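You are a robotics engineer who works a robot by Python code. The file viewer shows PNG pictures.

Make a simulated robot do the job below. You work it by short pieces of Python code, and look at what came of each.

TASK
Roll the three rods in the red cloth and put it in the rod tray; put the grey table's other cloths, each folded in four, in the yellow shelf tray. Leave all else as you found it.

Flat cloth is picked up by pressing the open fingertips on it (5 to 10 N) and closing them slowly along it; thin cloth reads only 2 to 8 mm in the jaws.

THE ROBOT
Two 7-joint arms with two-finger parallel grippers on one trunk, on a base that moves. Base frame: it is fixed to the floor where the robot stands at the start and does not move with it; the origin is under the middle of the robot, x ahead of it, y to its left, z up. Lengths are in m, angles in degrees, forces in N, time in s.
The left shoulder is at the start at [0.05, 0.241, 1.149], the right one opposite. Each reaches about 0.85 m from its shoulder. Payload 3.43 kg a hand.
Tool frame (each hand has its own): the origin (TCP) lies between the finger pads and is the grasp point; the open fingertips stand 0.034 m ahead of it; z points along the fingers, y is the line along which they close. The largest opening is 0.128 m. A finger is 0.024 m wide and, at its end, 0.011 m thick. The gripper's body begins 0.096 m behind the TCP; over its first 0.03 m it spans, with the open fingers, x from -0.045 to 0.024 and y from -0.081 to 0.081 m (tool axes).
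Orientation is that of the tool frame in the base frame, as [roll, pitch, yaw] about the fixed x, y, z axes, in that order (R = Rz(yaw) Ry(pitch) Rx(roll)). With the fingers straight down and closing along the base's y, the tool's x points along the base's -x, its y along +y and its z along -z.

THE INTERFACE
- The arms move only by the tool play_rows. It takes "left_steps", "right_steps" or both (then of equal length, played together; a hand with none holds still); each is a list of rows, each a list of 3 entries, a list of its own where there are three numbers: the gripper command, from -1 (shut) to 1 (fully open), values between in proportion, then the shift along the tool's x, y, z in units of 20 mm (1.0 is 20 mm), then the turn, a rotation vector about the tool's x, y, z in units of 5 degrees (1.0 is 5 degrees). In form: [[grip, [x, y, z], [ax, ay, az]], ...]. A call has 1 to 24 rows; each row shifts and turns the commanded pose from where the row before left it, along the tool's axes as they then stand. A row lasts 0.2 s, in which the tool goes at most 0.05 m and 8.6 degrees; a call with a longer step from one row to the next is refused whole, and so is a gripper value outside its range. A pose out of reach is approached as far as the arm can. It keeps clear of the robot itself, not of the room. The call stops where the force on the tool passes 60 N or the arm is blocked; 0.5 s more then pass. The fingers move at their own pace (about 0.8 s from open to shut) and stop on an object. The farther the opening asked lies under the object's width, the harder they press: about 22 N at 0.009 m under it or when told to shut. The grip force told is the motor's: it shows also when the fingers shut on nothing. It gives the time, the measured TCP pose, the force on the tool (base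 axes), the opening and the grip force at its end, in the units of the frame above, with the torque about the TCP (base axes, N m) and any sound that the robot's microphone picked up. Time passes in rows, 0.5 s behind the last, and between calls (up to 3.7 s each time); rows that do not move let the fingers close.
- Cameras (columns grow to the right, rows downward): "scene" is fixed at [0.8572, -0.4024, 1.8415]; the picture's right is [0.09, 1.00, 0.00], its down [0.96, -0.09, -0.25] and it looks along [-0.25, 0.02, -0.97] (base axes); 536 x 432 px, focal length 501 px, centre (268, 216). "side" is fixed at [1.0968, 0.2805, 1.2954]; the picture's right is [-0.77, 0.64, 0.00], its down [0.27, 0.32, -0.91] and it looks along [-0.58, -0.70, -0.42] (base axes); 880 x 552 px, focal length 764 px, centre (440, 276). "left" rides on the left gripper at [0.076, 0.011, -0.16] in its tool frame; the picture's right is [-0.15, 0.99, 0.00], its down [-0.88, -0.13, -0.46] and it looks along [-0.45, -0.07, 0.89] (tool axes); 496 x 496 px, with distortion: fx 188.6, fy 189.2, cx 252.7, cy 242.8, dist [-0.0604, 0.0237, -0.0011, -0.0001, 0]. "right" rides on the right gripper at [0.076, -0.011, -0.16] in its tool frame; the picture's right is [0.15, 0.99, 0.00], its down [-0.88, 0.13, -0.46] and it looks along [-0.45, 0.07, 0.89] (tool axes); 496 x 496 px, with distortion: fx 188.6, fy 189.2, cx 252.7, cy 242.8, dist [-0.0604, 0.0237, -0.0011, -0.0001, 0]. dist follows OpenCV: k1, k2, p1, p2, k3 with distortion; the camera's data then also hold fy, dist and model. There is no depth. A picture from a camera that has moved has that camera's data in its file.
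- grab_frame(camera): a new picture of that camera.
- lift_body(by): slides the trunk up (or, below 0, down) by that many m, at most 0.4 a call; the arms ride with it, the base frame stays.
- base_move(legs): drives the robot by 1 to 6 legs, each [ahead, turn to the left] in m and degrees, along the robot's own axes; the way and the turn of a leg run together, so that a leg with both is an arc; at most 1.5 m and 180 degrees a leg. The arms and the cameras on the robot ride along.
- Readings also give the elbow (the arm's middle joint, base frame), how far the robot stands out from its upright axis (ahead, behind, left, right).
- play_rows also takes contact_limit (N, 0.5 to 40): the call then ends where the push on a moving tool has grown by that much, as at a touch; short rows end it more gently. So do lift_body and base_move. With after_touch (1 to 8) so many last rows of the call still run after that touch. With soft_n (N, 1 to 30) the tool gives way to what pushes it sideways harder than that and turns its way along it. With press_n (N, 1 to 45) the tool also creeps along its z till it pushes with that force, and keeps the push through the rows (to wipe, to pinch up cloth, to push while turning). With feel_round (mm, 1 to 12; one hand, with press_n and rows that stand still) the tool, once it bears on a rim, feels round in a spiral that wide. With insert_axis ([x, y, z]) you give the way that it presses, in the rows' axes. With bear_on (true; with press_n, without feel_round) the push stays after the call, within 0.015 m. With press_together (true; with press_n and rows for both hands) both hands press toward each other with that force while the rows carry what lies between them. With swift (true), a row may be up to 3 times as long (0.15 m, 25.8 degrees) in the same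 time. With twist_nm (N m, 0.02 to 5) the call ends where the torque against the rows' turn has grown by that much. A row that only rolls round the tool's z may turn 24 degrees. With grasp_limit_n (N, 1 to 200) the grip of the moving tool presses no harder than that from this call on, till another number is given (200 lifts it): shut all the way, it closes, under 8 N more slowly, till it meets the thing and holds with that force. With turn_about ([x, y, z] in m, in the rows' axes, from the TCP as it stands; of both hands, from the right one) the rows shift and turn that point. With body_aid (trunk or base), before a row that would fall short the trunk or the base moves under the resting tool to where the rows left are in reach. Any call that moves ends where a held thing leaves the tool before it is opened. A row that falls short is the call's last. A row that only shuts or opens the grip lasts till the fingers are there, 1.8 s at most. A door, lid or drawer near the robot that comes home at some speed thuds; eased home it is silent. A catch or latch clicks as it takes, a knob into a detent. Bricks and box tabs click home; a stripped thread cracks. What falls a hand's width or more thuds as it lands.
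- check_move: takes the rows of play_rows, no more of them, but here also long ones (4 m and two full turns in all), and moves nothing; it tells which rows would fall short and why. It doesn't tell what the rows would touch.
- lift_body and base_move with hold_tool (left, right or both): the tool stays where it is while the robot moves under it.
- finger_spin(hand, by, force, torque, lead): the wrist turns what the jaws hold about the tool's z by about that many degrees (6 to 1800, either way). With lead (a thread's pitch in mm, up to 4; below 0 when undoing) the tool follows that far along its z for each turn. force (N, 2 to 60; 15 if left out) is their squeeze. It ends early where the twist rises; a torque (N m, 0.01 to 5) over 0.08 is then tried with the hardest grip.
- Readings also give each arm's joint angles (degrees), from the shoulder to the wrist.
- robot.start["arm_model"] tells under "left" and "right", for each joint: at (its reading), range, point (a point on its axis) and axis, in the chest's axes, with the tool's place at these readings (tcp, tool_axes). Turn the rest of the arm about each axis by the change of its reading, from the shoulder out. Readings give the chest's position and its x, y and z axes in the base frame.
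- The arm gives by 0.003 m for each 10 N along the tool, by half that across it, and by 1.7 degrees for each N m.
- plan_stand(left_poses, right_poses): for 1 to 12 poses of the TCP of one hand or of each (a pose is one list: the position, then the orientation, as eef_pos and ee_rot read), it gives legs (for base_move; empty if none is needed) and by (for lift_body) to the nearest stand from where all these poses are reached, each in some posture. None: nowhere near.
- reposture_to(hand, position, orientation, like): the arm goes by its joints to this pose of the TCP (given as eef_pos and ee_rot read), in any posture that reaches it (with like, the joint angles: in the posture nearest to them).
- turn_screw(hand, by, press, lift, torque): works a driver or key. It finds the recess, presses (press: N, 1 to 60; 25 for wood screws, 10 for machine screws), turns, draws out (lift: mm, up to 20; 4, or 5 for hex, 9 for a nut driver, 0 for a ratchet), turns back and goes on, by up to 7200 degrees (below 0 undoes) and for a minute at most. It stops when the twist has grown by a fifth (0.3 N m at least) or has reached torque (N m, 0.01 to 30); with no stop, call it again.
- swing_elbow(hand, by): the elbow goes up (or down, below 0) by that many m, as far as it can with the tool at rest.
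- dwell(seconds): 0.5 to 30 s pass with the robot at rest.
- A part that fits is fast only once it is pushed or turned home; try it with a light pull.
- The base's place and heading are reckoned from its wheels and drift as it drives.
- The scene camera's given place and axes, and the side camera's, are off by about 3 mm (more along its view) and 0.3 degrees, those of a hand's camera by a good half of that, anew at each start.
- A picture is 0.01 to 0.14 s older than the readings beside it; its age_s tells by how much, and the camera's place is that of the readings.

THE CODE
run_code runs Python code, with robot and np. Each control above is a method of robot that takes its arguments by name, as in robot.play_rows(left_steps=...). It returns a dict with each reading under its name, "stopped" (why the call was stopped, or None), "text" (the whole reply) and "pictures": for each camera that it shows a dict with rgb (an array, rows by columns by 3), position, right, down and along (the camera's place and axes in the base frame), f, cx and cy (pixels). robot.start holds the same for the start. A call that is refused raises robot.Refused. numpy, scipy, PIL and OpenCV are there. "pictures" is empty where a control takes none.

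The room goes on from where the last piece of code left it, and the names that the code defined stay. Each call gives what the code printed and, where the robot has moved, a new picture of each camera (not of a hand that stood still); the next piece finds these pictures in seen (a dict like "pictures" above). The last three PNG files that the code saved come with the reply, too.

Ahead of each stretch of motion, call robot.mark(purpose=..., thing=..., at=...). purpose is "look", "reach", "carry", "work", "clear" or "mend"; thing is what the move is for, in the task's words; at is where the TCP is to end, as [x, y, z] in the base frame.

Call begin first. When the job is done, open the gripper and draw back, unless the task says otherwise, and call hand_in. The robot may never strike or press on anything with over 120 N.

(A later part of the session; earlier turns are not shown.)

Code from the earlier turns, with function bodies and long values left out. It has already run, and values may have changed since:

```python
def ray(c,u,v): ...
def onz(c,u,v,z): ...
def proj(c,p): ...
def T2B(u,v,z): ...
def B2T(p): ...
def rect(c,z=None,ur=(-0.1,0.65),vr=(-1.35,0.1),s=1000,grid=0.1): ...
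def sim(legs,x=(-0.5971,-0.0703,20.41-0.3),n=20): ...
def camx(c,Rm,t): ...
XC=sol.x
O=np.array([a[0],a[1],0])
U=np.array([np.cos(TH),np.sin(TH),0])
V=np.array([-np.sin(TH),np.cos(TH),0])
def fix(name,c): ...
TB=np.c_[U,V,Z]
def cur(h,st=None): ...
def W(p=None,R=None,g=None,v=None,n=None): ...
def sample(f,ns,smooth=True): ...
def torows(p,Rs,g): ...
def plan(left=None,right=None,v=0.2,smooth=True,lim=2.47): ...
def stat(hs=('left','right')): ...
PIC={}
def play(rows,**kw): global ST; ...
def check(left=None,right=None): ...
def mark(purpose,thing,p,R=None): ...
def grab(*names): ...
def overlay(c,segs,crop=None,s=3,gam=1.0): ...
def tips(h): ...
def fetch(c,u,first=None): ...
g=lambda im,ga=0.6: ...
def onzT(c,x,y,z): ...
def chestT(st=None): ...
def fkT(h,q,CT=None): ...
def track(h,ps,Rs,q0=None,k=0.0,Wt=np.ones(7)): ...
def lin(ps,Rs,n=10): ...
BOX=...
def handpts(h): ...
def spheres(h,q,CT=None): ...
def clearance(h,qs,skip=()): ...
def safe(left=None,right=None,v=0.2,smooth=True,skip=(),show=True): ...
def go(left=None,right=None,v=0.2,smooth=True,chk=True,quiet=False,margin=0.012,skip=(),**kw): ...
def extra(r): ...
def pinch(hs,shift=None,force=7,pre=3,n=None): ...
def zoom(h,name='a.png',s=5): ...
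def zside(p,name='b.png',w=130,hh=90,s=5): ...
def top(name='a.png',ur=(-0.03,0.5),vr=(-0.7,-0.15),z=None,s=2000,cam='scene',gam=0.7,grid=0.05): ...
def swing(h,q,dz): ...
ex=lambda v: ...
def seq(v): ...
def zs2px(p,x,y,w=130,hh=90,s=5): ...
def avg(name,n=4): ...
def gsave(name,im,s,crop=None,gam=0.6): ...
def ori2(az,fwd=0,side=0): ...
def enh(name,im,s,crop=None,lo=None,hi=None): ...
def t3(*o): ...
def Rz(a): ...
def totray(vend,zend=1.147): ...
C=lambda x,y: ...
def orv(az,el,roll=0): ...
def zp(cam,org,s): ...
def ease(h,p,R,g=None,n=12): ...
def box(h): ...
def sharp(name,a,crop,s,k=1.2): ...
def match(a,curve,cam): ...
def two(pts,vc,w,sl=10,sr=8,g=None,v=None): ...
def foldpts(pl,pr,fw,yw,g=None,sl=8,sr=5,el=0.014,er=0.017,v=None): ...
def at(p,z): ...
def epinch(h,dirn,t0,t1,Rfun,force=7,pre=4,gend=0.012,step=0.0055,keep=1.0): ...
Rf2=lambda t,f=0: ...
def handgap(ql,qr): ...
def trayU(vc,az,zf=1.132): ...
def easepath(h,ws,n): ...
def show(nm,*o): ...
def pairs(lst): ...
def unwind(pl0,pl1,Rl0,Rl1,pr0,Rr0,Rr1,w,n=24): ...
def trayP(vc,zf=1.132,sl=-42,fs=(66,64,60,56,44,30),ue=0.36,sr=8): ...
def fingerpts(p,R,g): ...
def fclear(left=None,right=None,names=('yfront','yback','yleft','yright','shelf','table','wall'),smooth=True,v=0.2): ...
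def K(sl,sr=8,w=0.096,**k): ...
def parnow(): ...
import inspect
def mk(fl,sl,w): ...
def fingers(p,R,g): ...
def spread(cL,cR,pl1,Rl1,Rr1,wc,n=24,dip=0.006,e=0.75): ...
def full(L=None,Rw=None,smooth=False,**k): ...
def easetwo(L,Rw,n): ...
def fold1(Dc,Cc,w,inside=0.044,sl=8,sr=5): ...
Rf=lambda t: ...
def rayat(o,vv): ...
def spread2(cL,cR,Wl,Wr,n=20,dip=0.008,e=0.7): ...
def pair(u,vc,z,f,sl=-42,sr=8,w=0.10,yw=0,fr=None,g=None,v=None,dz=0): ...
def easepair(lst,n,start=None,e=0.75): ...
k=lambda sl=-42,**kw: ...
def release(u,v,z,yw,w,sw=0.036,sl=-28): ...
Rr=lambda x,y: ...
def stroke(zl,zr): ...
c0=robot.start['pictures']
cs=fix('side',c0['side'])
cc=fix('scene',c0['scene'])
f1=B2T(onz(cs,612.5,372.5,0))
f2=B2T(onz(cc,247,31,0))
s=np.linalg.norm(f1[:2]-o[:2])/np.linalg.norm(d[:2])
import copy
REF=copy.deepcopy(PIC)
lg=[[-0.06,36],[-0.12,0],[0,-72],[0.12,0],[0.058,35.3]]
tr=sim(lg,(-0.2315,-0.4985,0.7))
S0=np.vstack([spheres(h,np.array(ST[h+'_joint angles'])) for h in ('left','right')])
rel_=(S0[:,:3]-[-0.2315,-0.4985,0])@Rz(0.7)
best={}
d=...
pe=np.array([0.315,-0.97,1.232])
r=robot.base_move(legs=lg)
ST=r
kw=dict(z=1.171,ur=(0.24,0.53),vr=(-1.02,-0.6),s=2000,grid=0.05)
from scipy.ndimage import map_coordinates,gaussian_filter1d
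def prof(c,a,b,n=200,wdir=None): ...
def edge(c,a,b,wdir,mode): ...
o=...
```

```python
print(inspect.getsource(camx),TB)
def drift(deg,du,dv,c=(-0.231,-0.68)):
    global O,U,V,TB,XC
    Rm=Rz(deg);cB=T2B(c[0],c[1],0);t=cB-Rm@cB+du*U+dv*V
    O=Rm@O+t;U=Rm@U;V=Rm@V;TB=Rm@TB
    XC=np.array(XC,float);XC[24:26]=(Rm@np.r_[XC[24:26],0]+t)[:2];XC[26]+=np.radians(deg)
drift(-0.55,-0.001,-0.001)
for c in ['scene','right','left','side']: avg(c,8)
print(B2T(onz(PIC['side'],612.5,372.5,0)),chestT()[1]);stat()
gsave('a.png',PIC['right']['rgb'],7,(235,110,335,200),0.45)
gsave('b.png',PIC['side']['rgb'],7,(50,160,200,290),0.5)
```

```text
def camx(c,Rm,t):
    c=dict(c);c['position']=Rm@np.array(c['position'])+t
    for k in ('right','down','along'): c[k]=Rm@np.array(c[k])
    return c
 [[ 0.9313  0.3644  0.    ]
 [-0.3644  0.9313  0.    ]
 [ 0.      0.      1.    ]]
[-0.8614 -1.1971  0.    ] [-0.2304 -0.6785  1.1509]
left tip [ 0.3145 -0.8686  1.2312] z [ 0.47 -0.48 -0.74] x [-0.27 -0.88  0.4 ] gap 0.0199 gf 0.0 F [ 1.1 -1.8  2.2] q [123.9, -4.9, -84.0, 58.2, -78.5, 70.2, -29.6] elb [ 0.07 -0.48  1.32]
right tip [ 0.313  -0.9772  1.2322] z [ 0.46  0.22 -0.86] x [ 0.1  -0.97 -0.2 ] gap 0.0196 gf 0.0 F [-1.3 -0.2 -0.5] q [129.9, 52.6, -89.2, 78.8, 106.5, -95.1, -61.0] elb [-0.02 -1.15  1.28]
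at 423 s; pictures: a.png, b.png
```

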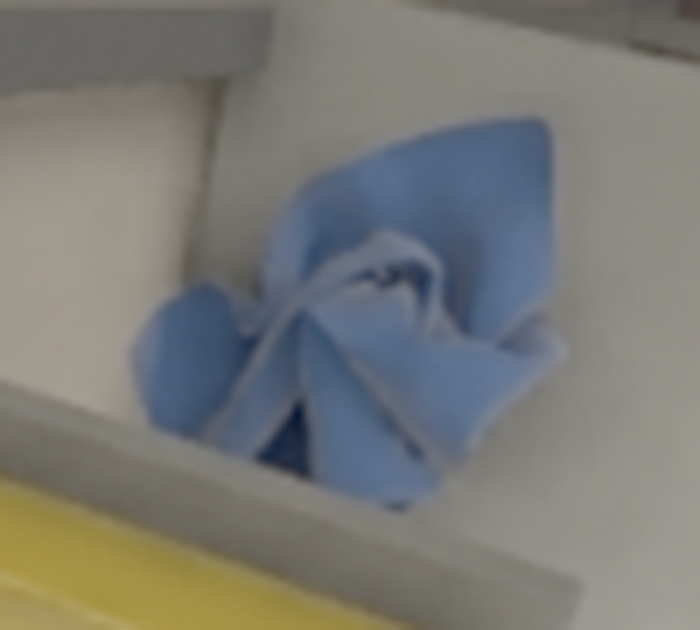

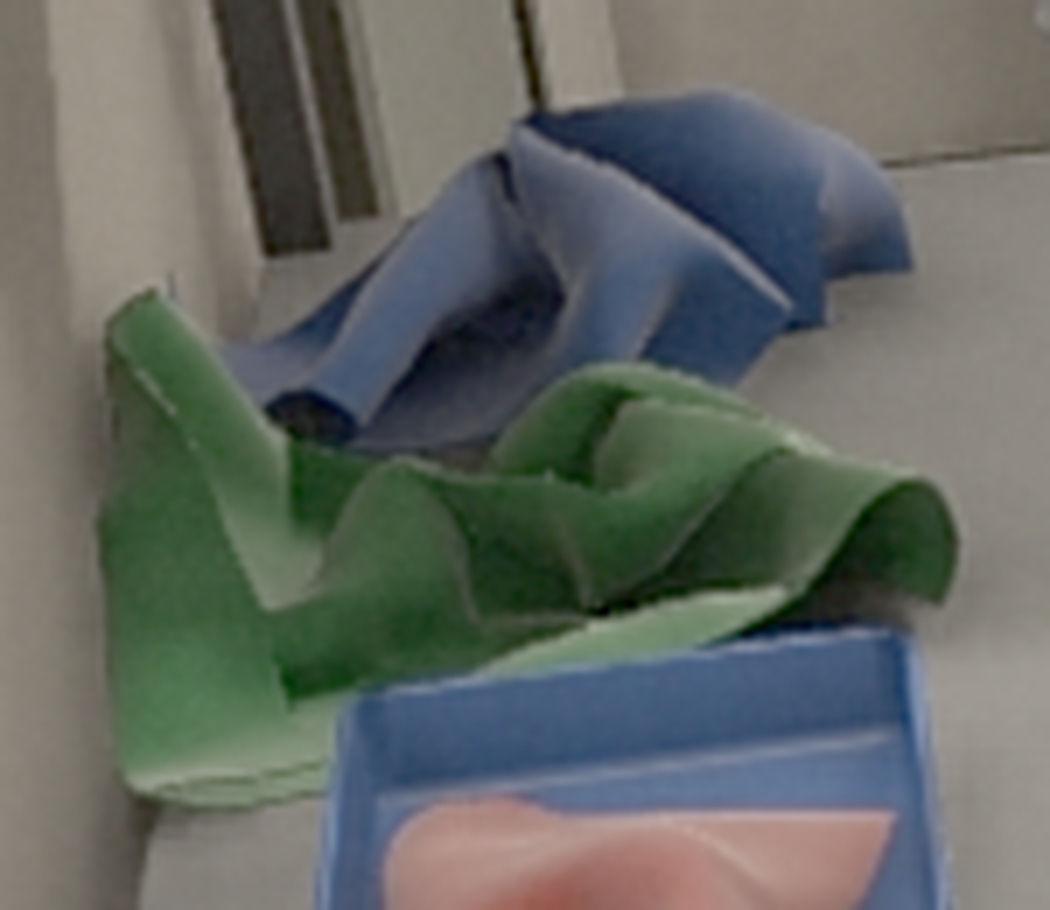

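```python
def low(h,u,v,z,R,g=0.0):
    "tip pose that puts the fingers' lowest point at (u,v,z)"
    X=fingerpts(np.zeros(3),R,g);return np.array([u,v,z])-X[X[:,2].argmin()]
RL0,RR0=ori2(-90,24,-18),ori2(-90,22,17);RL1,RR1=ori2(-90,33,-18),ori2(-90,30,17)
pl0,pr0=low('left',0.40,-0.682,1.148,RL0),low('right',0.405,-0.778,1.146,RR0)
pl1,pr1=low('left',0.457,-0.684,1.149,RL1),low('right',0.45,-0.78,1.147,RR1)
print(pl0,pr0,pl1,pr1)
L=easepath('left',[W((0.35,-0.76,1.235),ori2(-90,28,-22),0.008),W(pl0+[-0.005,-0.003,0.05],RL0,0.0)],9)
Rw=easepath('right',[W((0.35,-0.86,1.235),ori2(-90,25,16),0.008),W(pr0+[-0.005,-0.015,0.05],RR0,0.0)],9)
Lx=[W(pl0,RL0,n=4),W(pl1,RL1,n=6)];Rx=[W(pr0,RR0,n=4),W(pr1,RR1,n=6)]
full(L+Lx,Rw+Rx);fclear(L+Lx,Rw+Rx,smooth=False)
mark('mend','black cloth',Rw[-1]['p'],RR0)
go(L,Rw,smooth=False)
for c in ['left','right']: avg(c,10)
sharp('a.png',PIC['left']['rgb']**0.35,(205,130,375,270),6,1.0)
sharp('b.png',PIC['right']['rgb']**0.35,(205,140,375,280),6,1.0)
```

```text
[ 0.4085 -0.6934  1.1559] [ 0.4139 -0.7665  1.1534] [ 0.4642 -0.6954  1.1581] [ 0.4578 -0.7685  1.1555]
left 19 rows; end q [114.   4. -90.  45. -82.  72. -53.] elbow [ 0.1  -0.43  1.28] {'wall': (0.052, 18, 'hand'), 'yfront': (0.053, 14, 'hand'), 'yleft': (0.039, 18, 'hand'), 'rail2': (0.038, 18, 'hand')}
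right 19 rows; end q [111.  19. -83.  54.  95. -79. -57.] elbow [ 0.1  -1.    1.26] {'wall': (0.051, 18, 'hand'), 'yfront': (0.056, 14, 'hand'), 'rail2': (0.037, 18, 'hand')}
19 rows: every row is in reach
handgap 0.045
fingers {'left': {'yleft': (0.0204, 13), 'shelf': (0.021, 13), 'yback': (0.0075, 19)}, 'right': {'shelf': (0.019, 13), 'yback': (0.0139, 19)}}
left tip [ 0.403  -0.6964  1.2056] z [ 0.39 -0.31 -0.87] x [-0.13 -0.95  0.28] gap 0.0 gf 17.9 F [-2.8 -0.5  0.4] q [119.9, 2.0, -86.3, 40.0, -75.2, 85.7, -51.6] elb [ 0.09 -0.44  1.31]
right tip [ 0.4089 -0.7817  1.2032] z [ 0.36  0.29 -0.89] x [ 0.11 -0.96 -0.27] gap 0.0 gf 17.4 F [ 0.2 -0.1 -0.1] q [120.7, 17.2, -89.8, 46.8, 108.5, -89.3, -58.9] elb [ 0.08 -0.99  1.3 ]
at 425 s; pictures: scene, right, left, side, a.png, b.png
```

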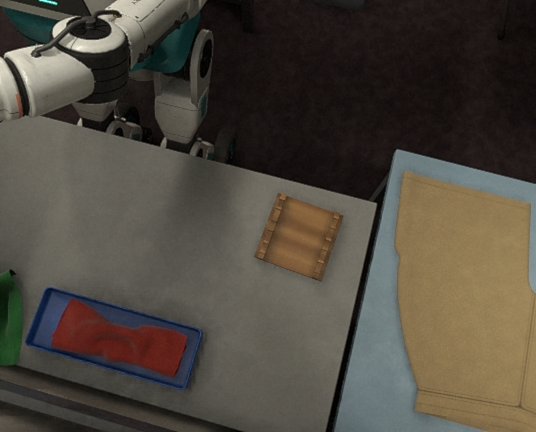

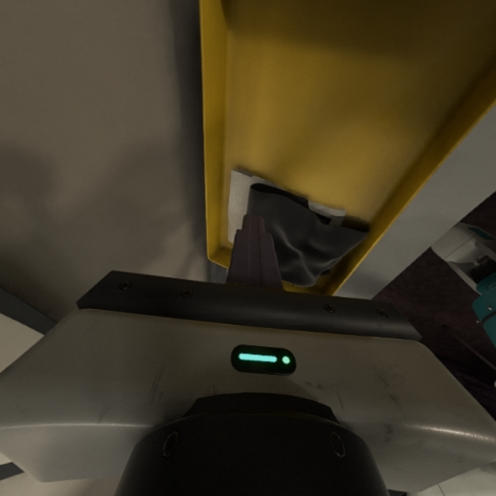

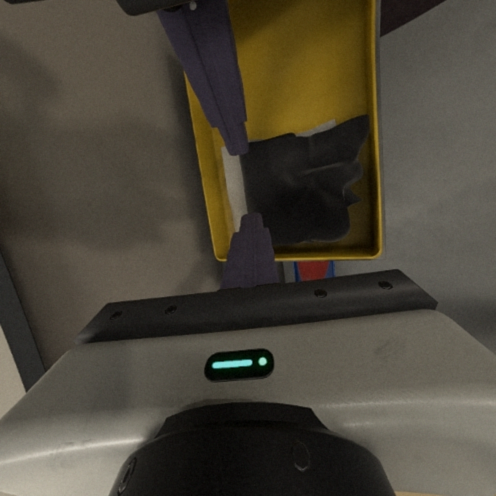

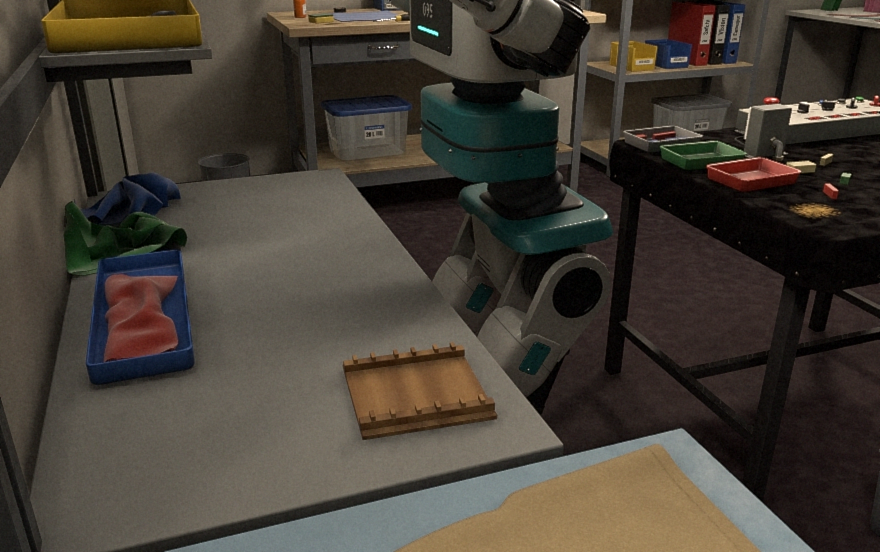

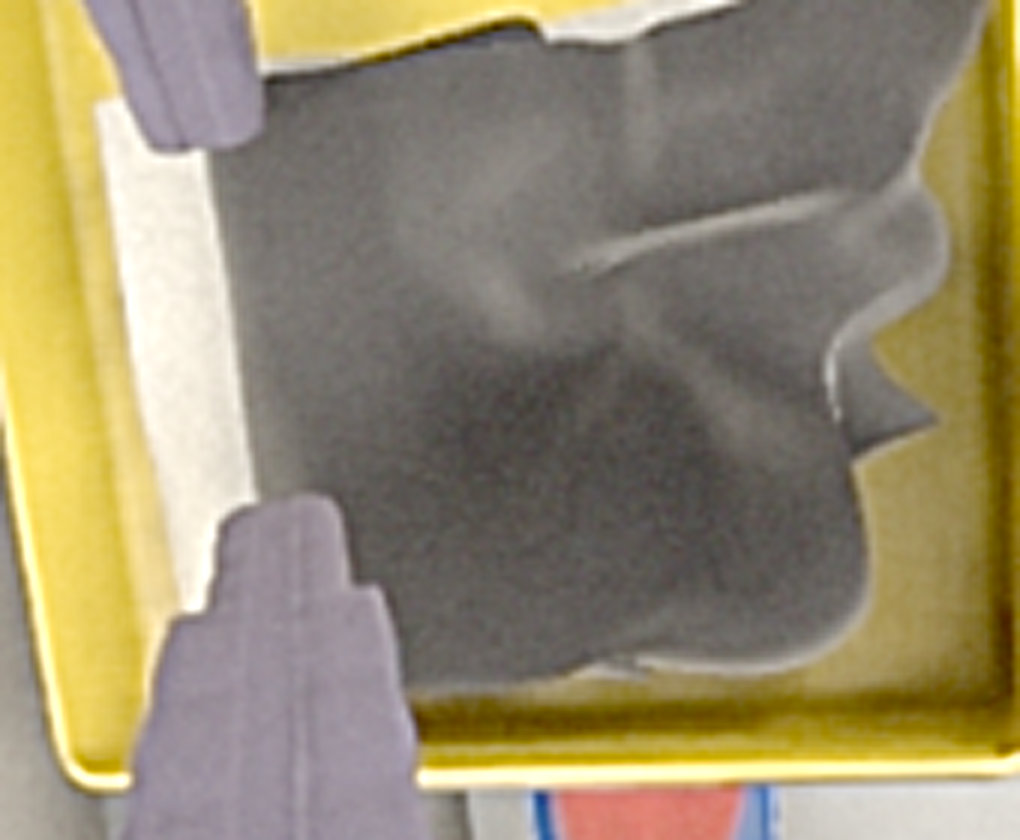

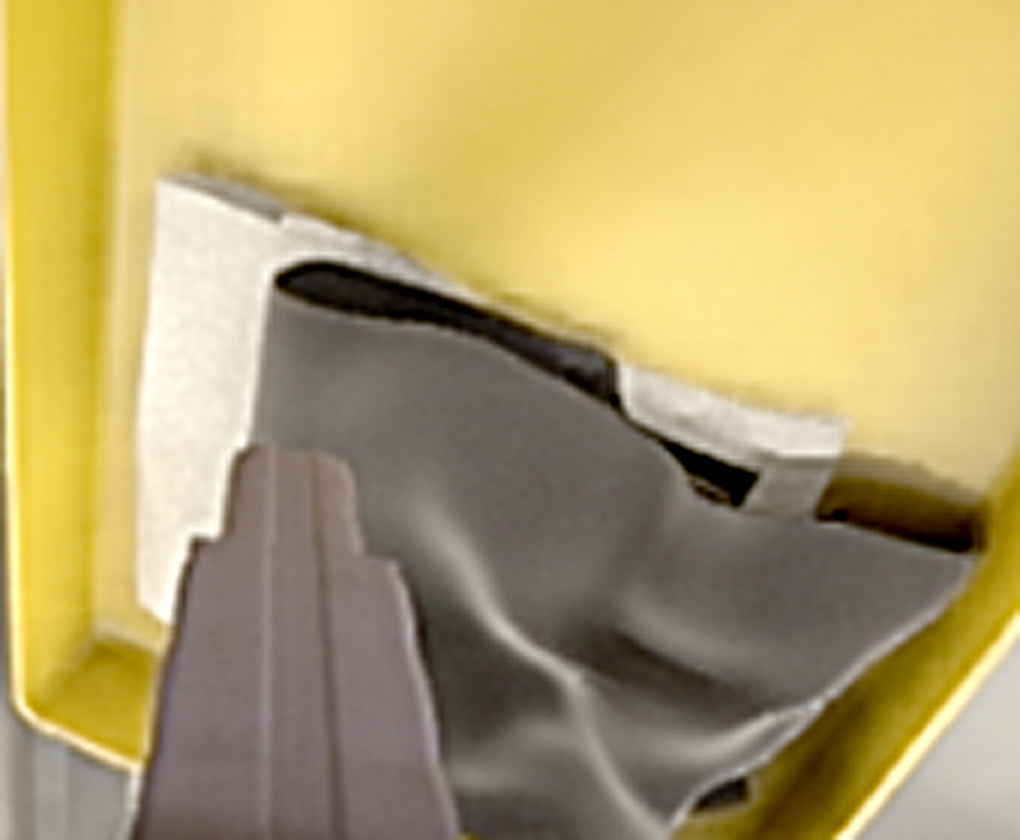

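```python
mark('mend','black cloth',pr0,RR0)
go(ease('left',pl0,RL0,n=5),ease('right',pr0,RR0,n=5),smooth=False)
for c in ['left','right']: avg(c,6)
sharp('a.png',np.hstack([PIC['left']['rgb'][90:290,190:420],PIC['right']['rgb'][130:330,190:420]])**0.35,(0,0,460,200),4,0.8)
```

```text
left tip [ 0.4092 -0.6936  1.1559] z [ 0.38 -0.31 -0.87] x [-0.12 -0.95  0.28] gap 0.0 gf 17.1 F [-0.2  0.3  1.7] q [115.3, 6.9, -87.8, 50.4, -77.1, 80.3, -47.5] elb [ 0.1  -0.42  1.28]
right tip [ 0.414  -0.7668  1.1532] z [ 0.35  0.3  -0.89] x [ 0.11 -0.95 -0.27] gap 0.0 gf 17.5 F [ 0.2 -0.2 -1. ] q [116.7, 20.1, -91.8, 55.8, 107.8, -82.5, -55.0] elb [ 0.09 -1.01  1.28]
at 427 s; pictures: scene, right, left, side, a.png
```

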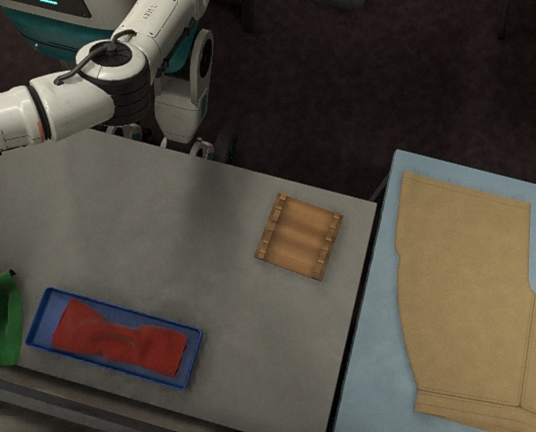

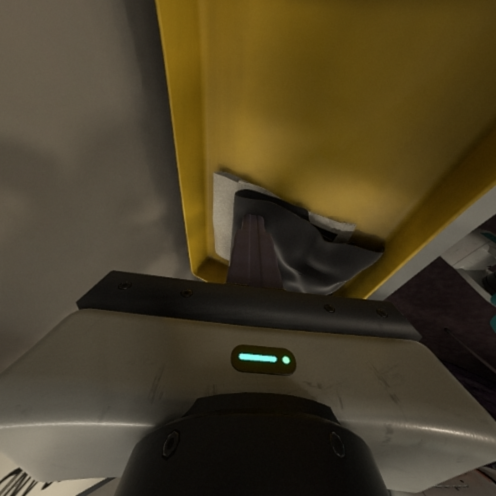

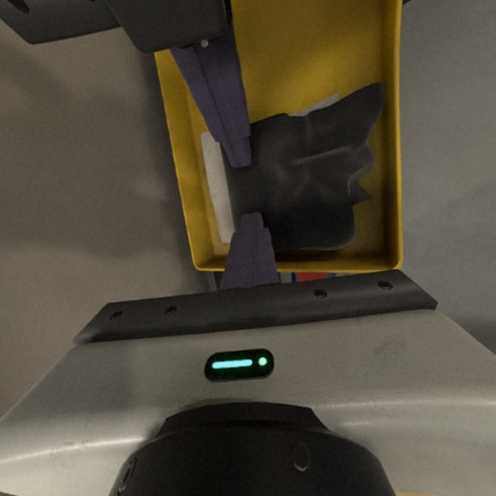

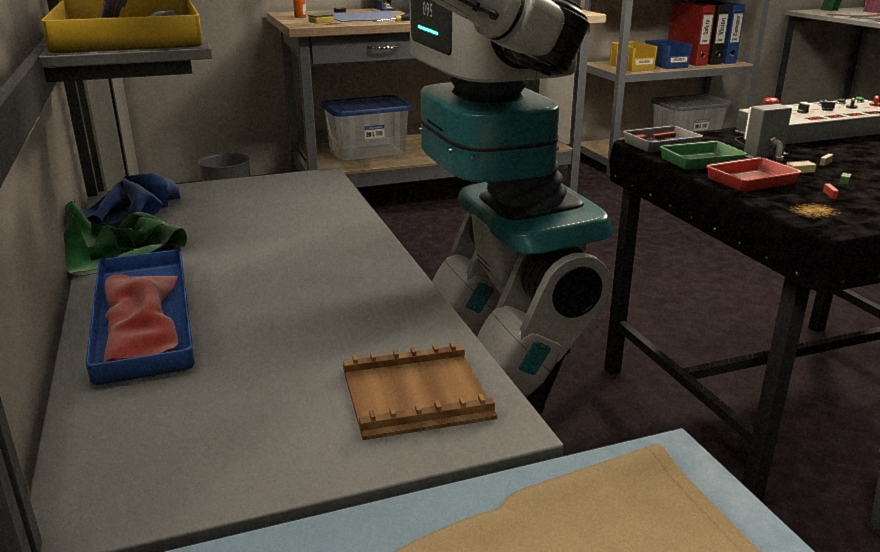

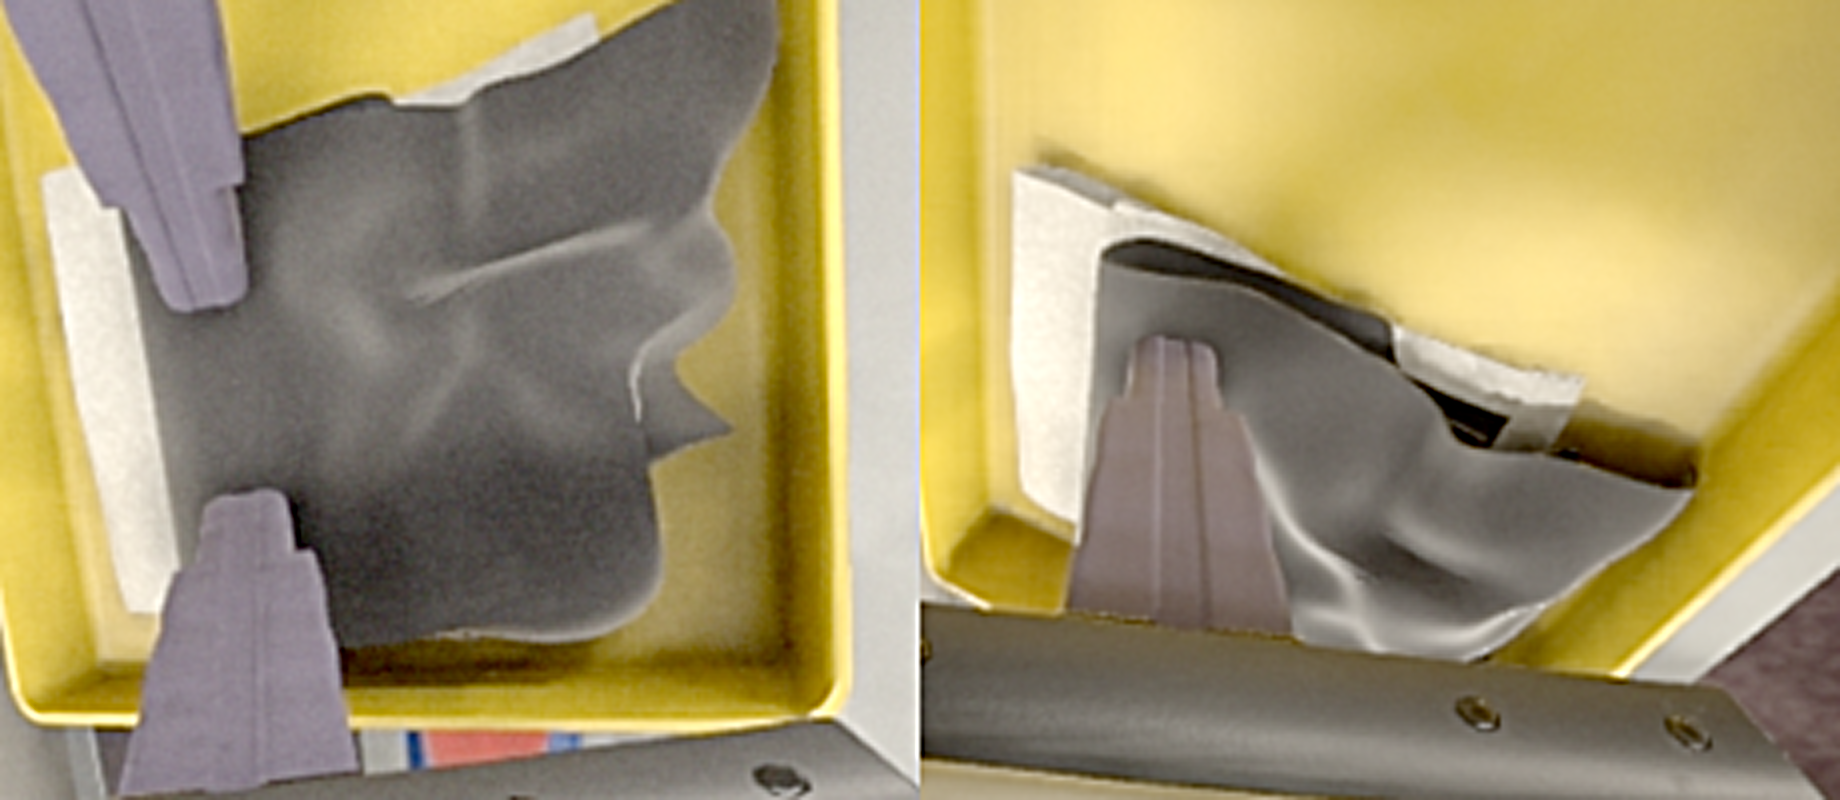

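```python
dn=np.array([0,0,-0.0025])
L=easepath('left',[W(pl0+dn+[0.003,0,0],RL0),W(pl1+dn+[-0.004,0,0],RL1)],9);Rw=easepath('right',[W(pr0+dn+[0.003,0,0],RR0),W(pr1+dn+[-0.003,0,0],RR1)],9)
mark('mend','black cloth',Rw[-1]['p'],RR1)
go(L,Rw,smooth=False)
for c in ['left','right']: avg(c,6)
sharp('a.png',np.hstack([PIC['left']['rgb'][90:290,190:420],PIC['right']['rgb'][130:330,190:420]])**0.35,(0,0,460,200),4,0.8)
a=rect(PIC['left'],z=1.145,ur=(0.25,0.53),vr=(-0.9,-0.62),s=3000,grid=0.02);b=rect(PIC['right'],z=1.145,ur=(0.25,0.53),vr=(-0.9,-0.62),s=3000,grid=0.02)
gsave('b.png',np.hstack([a,b]),1,None,0.45)
```

```text
left tip [ 0.4608 -0.6947  1.1565] z [ 0.52 -0.31 -0.8 ] x [-0.17 -0.95  0.26] gap 0.0 gf 17.6 F [-0.2 -2.  -0.5] q [113.5, 5.3, -89.4, 47.0, -82.7, 71.5, -51.0] elb [ 0.1  -0.43  1.27]
right tip [ 0.4544 -0.7679  1.1533] z [ 0.48  0.29 -0.83] x [ 0.15 -0.96 -0.25] gap 0.0 gf 17.2 F [-0.7  0.1 -0.4] q [114.9, 20.2, -91.7, 56.0, 102.1, -74.6, -56.5] elb [ 0.09 -1.01  1.28]
at 429 s; pictures: scene, right, left, side, a.png, b.png
```

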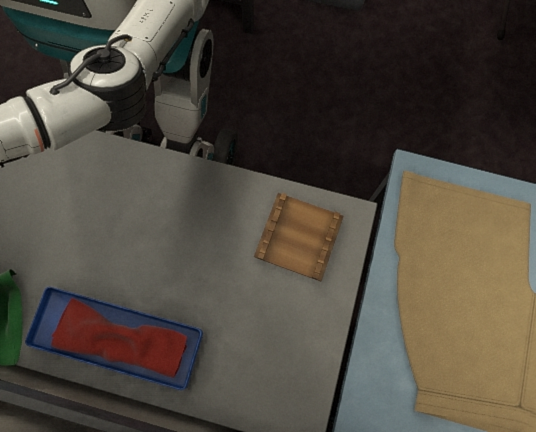

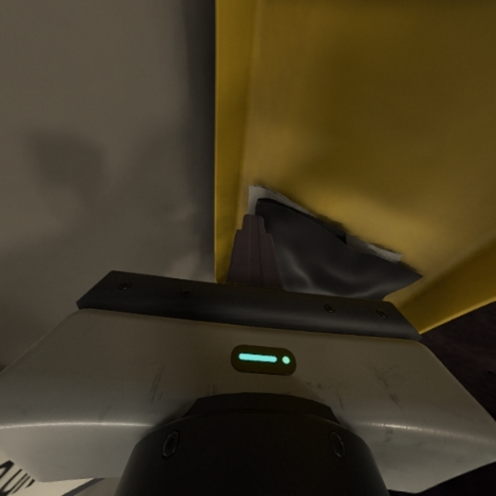

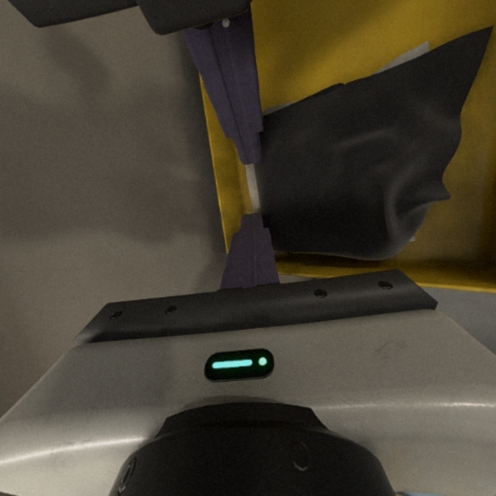

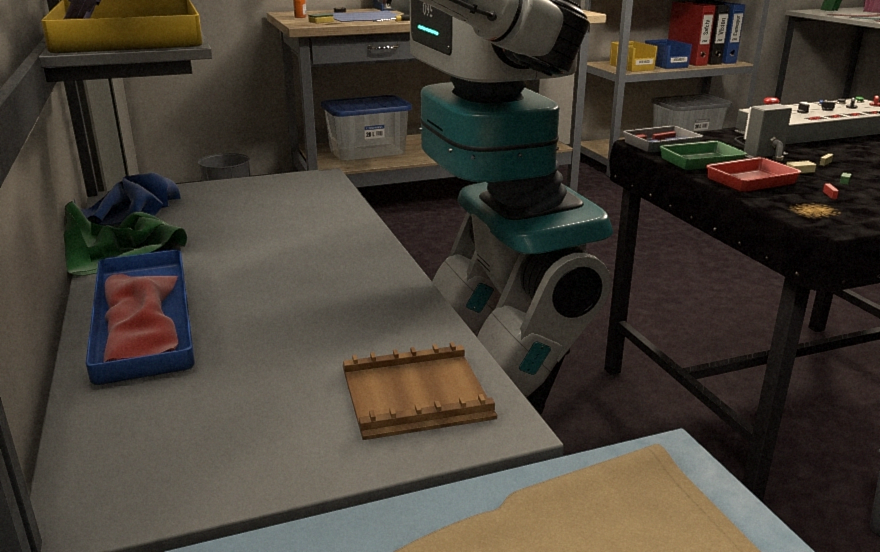

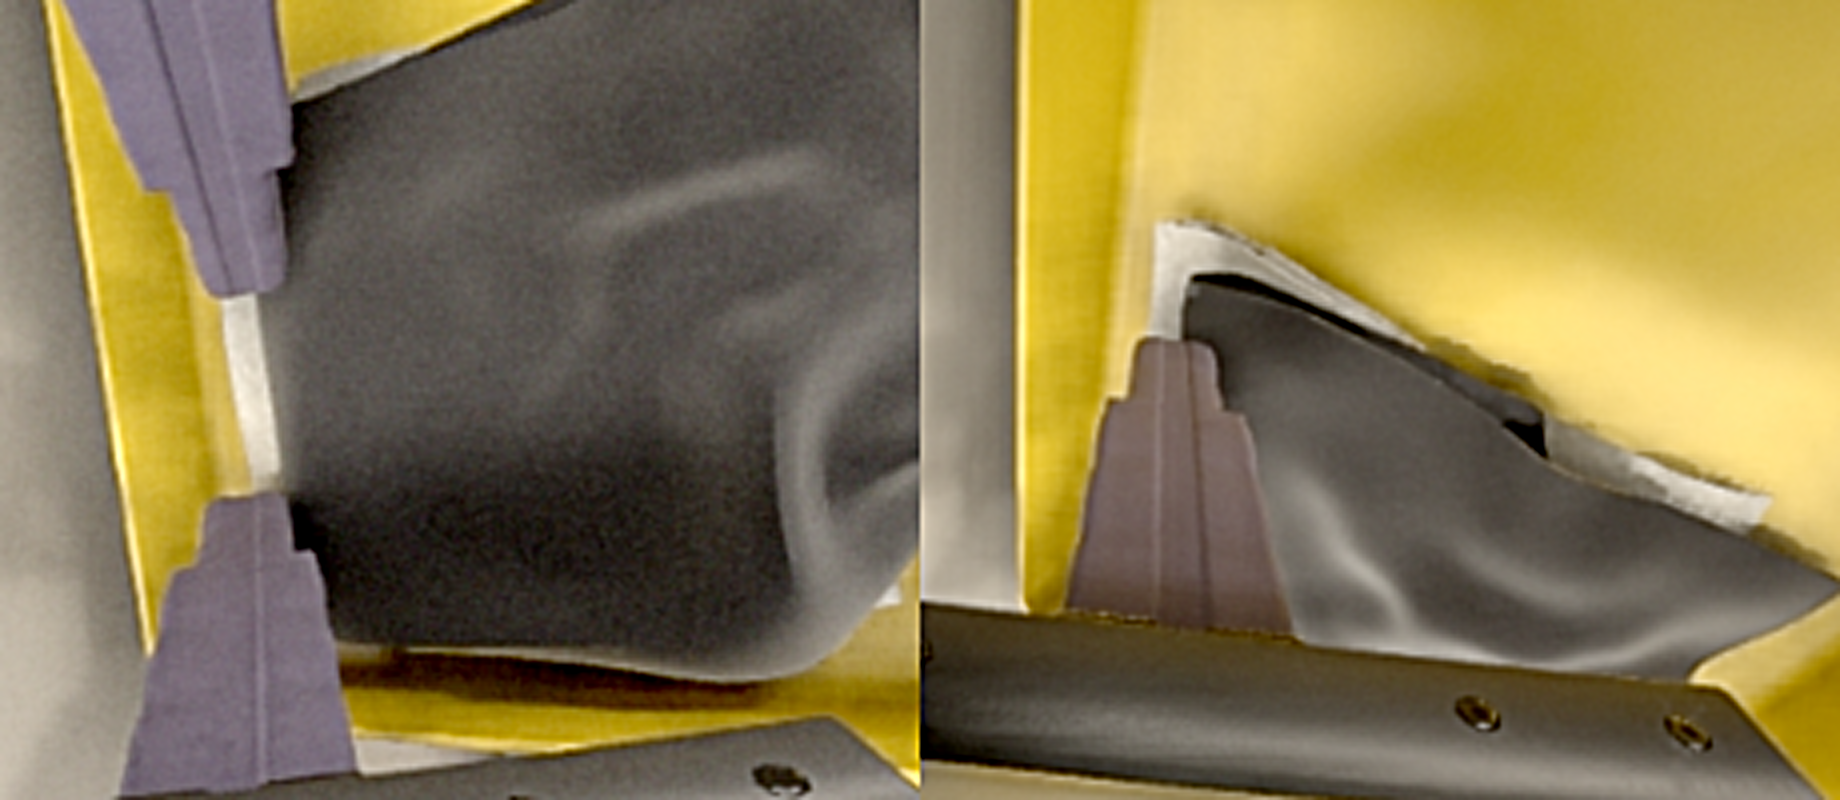

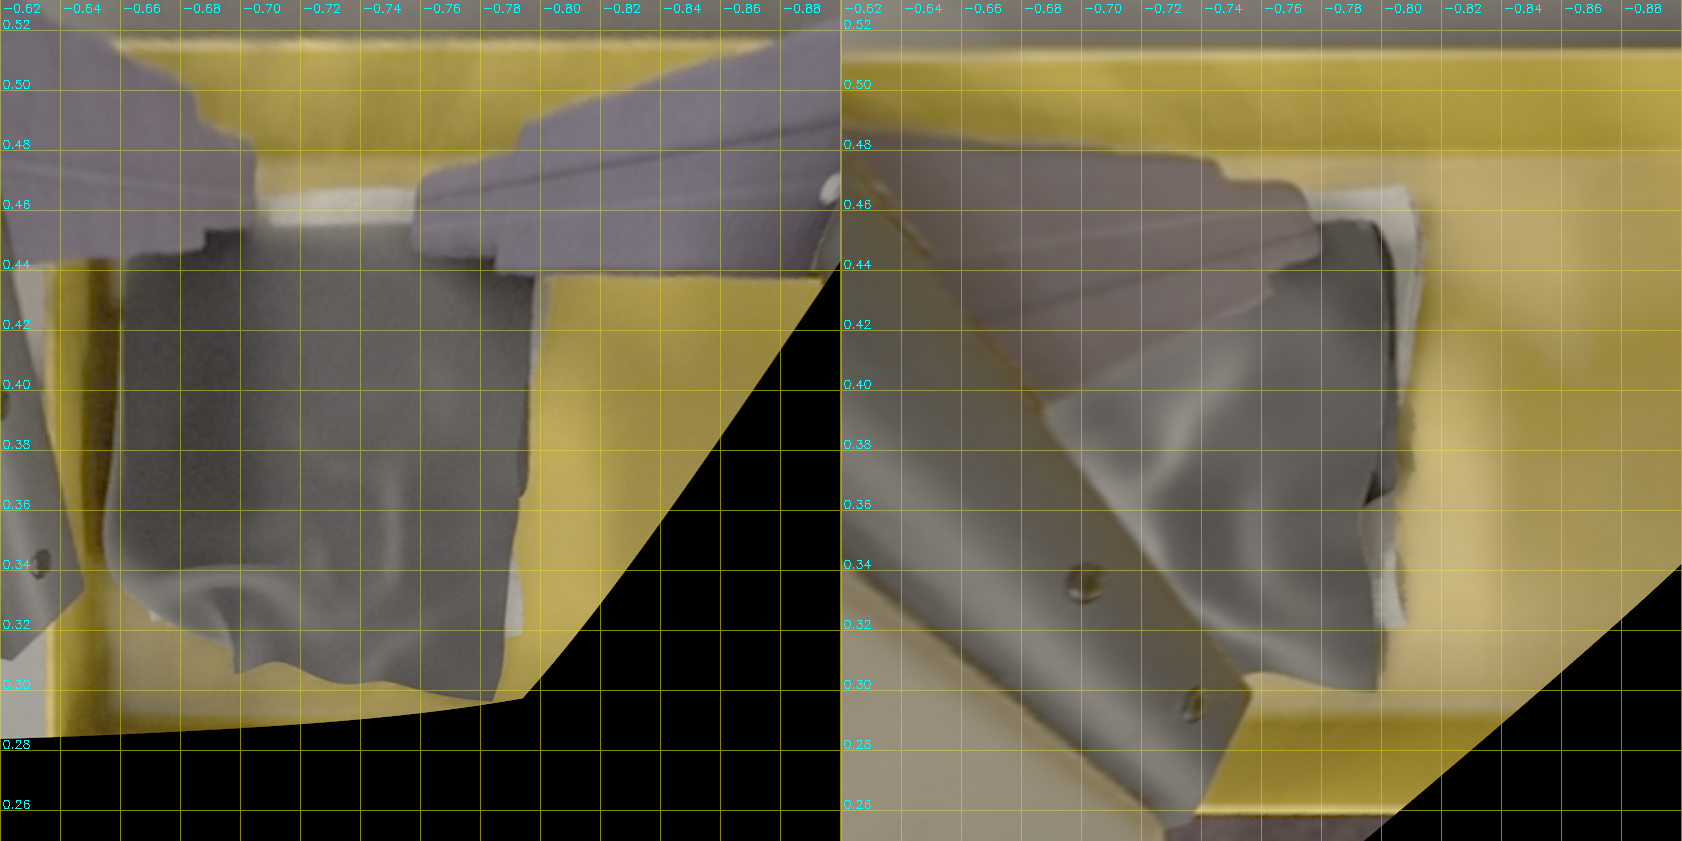

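```python
RLa,RRa_=ori2(-90,28,-18),ori2(-90,26,17)
pla,pra=low('left',0.408,-0.68,1.1445,RLa),low('right',0.412,-0.779,1.1435,RRa_)
plb,prb=low('left',0.456,-0.68,1.1455,RL1),low('right',0.455,-0.779,1.1445,RR1)
def again(h,pa,Ra,pb,Rb):
    p,Rm=cur(h)
    return [W(p+[0,0,0.016],Rm,n=2),W((p+pa)/2+[0,0,0.026],None,n=2),W(pa+[-0.001,0,0.017],Ra,n=2),W(pa,Ra,n=2),W(pa+[0.008,0,0],Ra,n=2),W(pb-[0.004,0,0],Rb,n=5),W(pb,Rb,n=1)]
L=again('left',pla,RLa,plb,RL1);Rw=again('right',pra,RRa_,prb,RR1)
full(L,Rw,smooth=True);fclear(L,Rw)
mark('mend','black cloth',prb,RR1)
go(L,Rw)
for c in ['left','right']: avg(c,6)
a=rect(PIC['left'],z=1.147,ur=(0.25,0.53),vr=(-0.9,-0.62),s=3000,grid=0.02);b=rect(PIC['right'],z=1.147,ur=(0.25,0.53),vr=(-0.9,-0.62),s=3000,grid=0.02)
gsave('b.png',np.hstack([a,b]),1,None,0.45)
sharp('a.png',np.hstack([PIC['left']['rgb'][20:290,230:496],PIC['right']['rgb'][100:370,200:466]])**0.35,(0,0,532,270),3.5,0.8)
```

```text
left 16 rows; end q [113.   6. -89.  47. -83.  72. -52.] elbow [ 0.1  -0.43  1.27] {'wall': (0.053, 15, 'hand'), 'yfront': (0.046, 7, 'hand'), 'yleft': (0.037, 14, 'hand'), 'rail2': (0.033, 1, 'hand')}
right 16 rows; end q [111.  18. -84.  52.  95. -78. -58.] elbow [ 0.1  -1.    1.26] {'wall': (0.046, 15, 'hand'), 'yfront': (0.048, 7, 'hand'), 'rail2': (0.034, 1, 'hand')}
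16 rows: every row is in reach
handgap 0.046
fingers {'left': {'yback': (0.0085, 16), 'yleft': (0.0163, 16), 'shelf': (0.0175, 8)}, 'right': {'yback': (0.0089, 16), 'shelf': (0.0165, 10)}}
left tip [ 0.4622 -0.6926  1.154 ] z [ 0.51 -0.31 -0.8 ] x [-0.17 -0.95  0.26] gap 0.0 gf 17.3 F [ 0.3 -0.7  0. ] q [113.0, 5.5, -88.8, 46.6, -82.9, 71.8, -52.0] elb [ 0.1  -0.43  1.27]
right tip [ 0.4634 -0.7678  1.1528] z [ 0.48  0.3  -0.83] x [ 0.15 -0.96 -0.26] gap 0.0 gf 16.8 F [ 0.1  0.4 -0.9] q [114.2, 18.4, -91.2, 51.9, 102.2, -75.0, -58.7] elb [ 0.09 -1.    1.27]
at 433 s; pictures: scene, right, side, b.png, a.png
```

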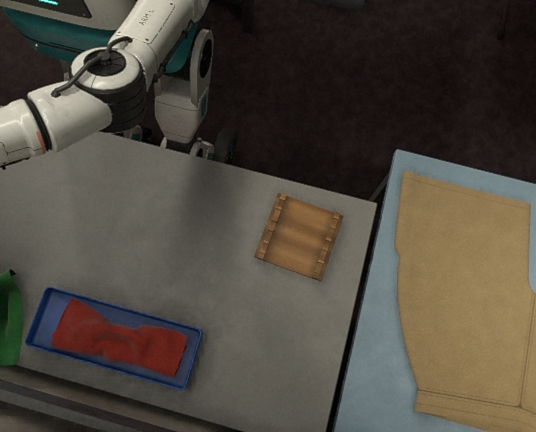

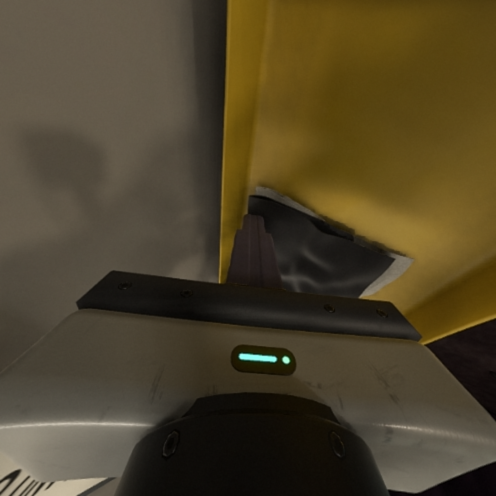

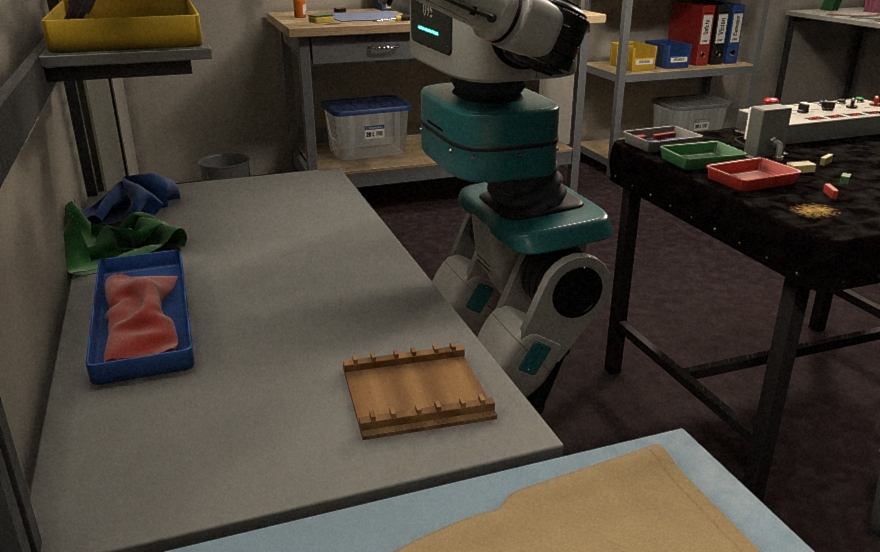

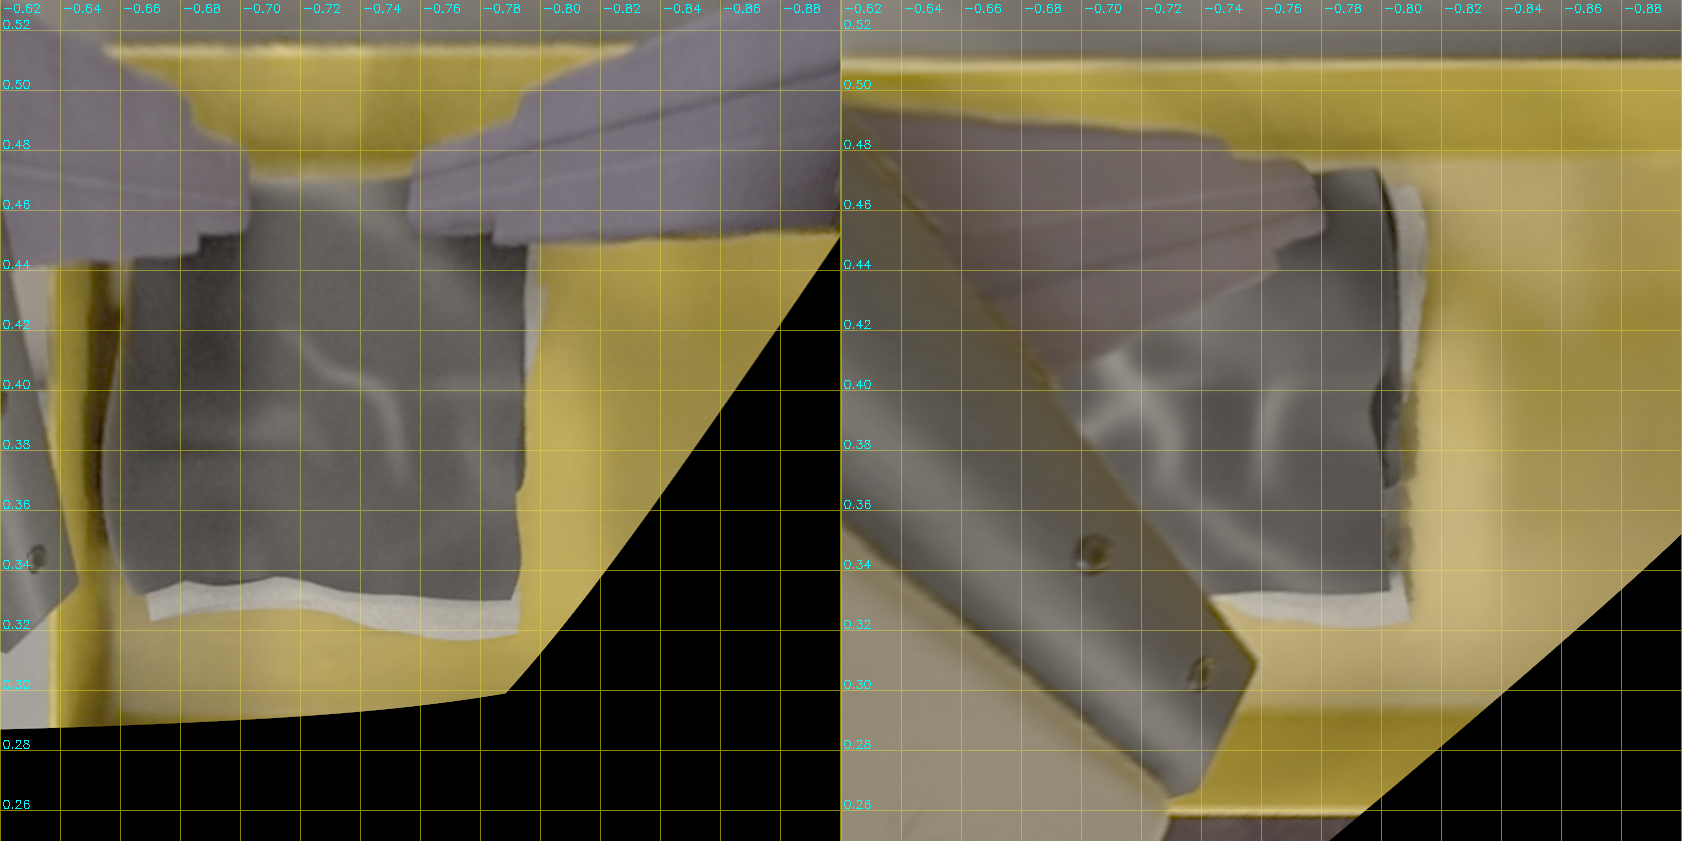

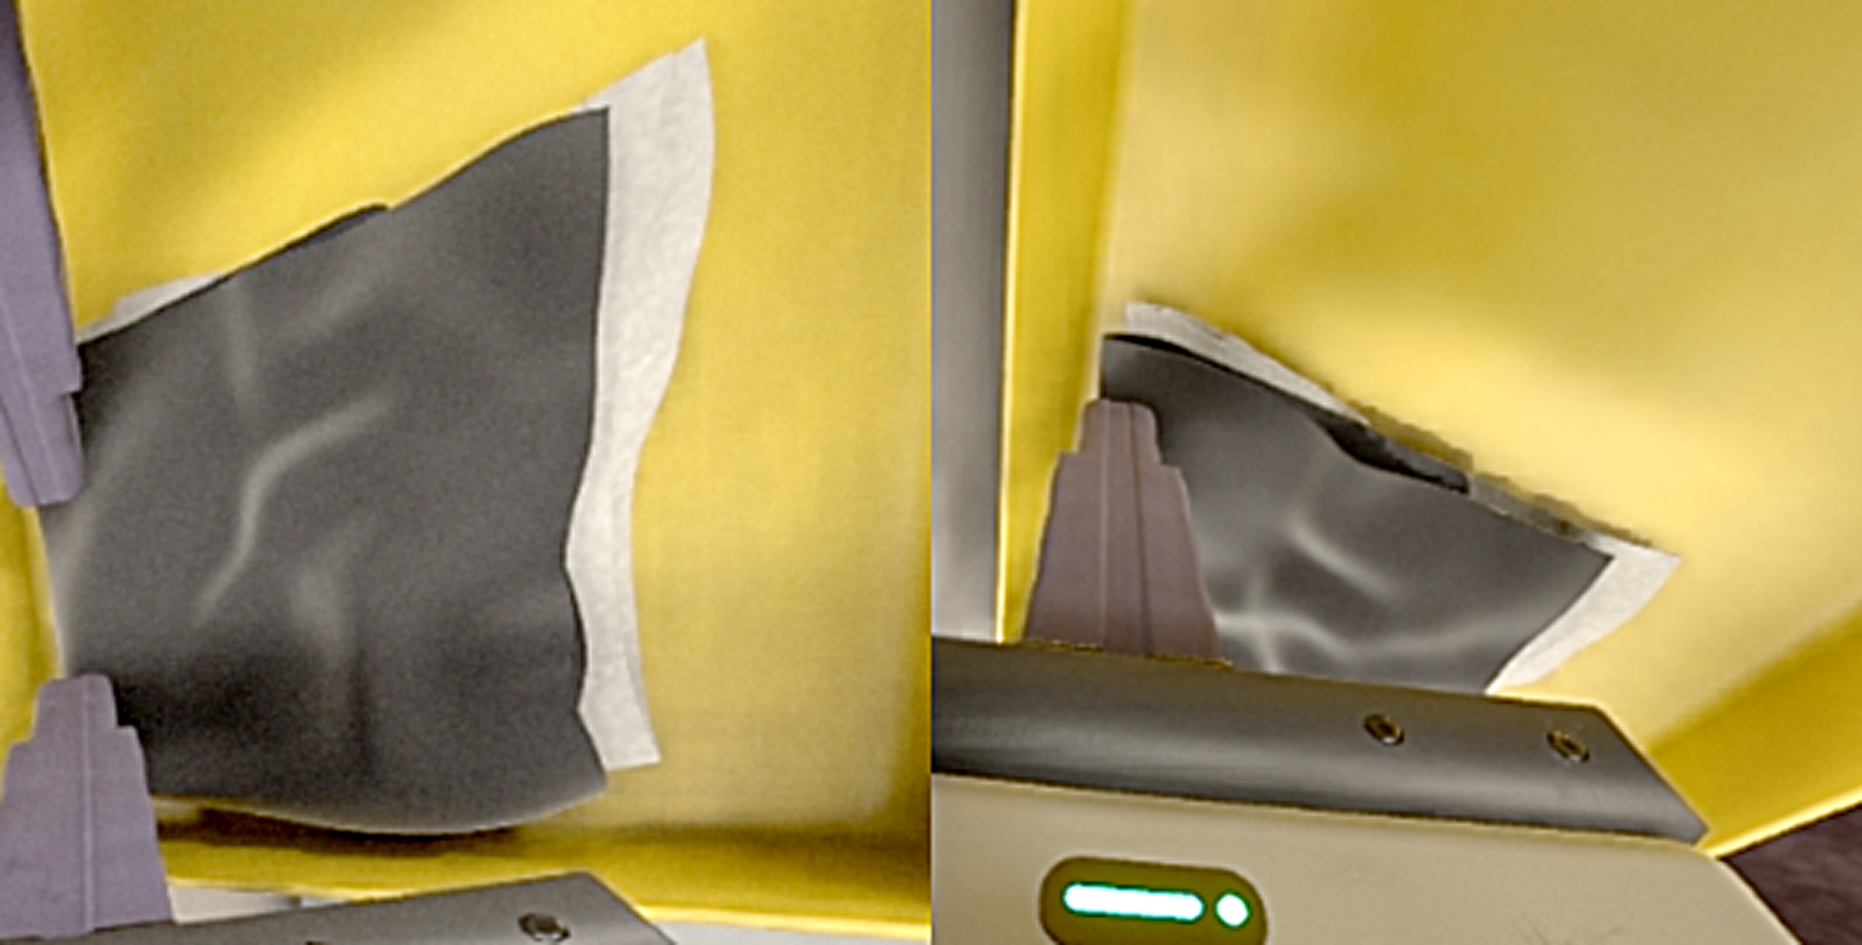

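```python
for c in ['scene','side']: avg(c,12)
sharp('a.png',PIC['scene']['rgb']**0.5,(0,260,50,375),9,0.8)
sharp('b.png',PIC['side']['rgb']**0.5,(110,200,200,265),14,0.8)
```

```text
at 433 s; pictures: a.png, b.png
```

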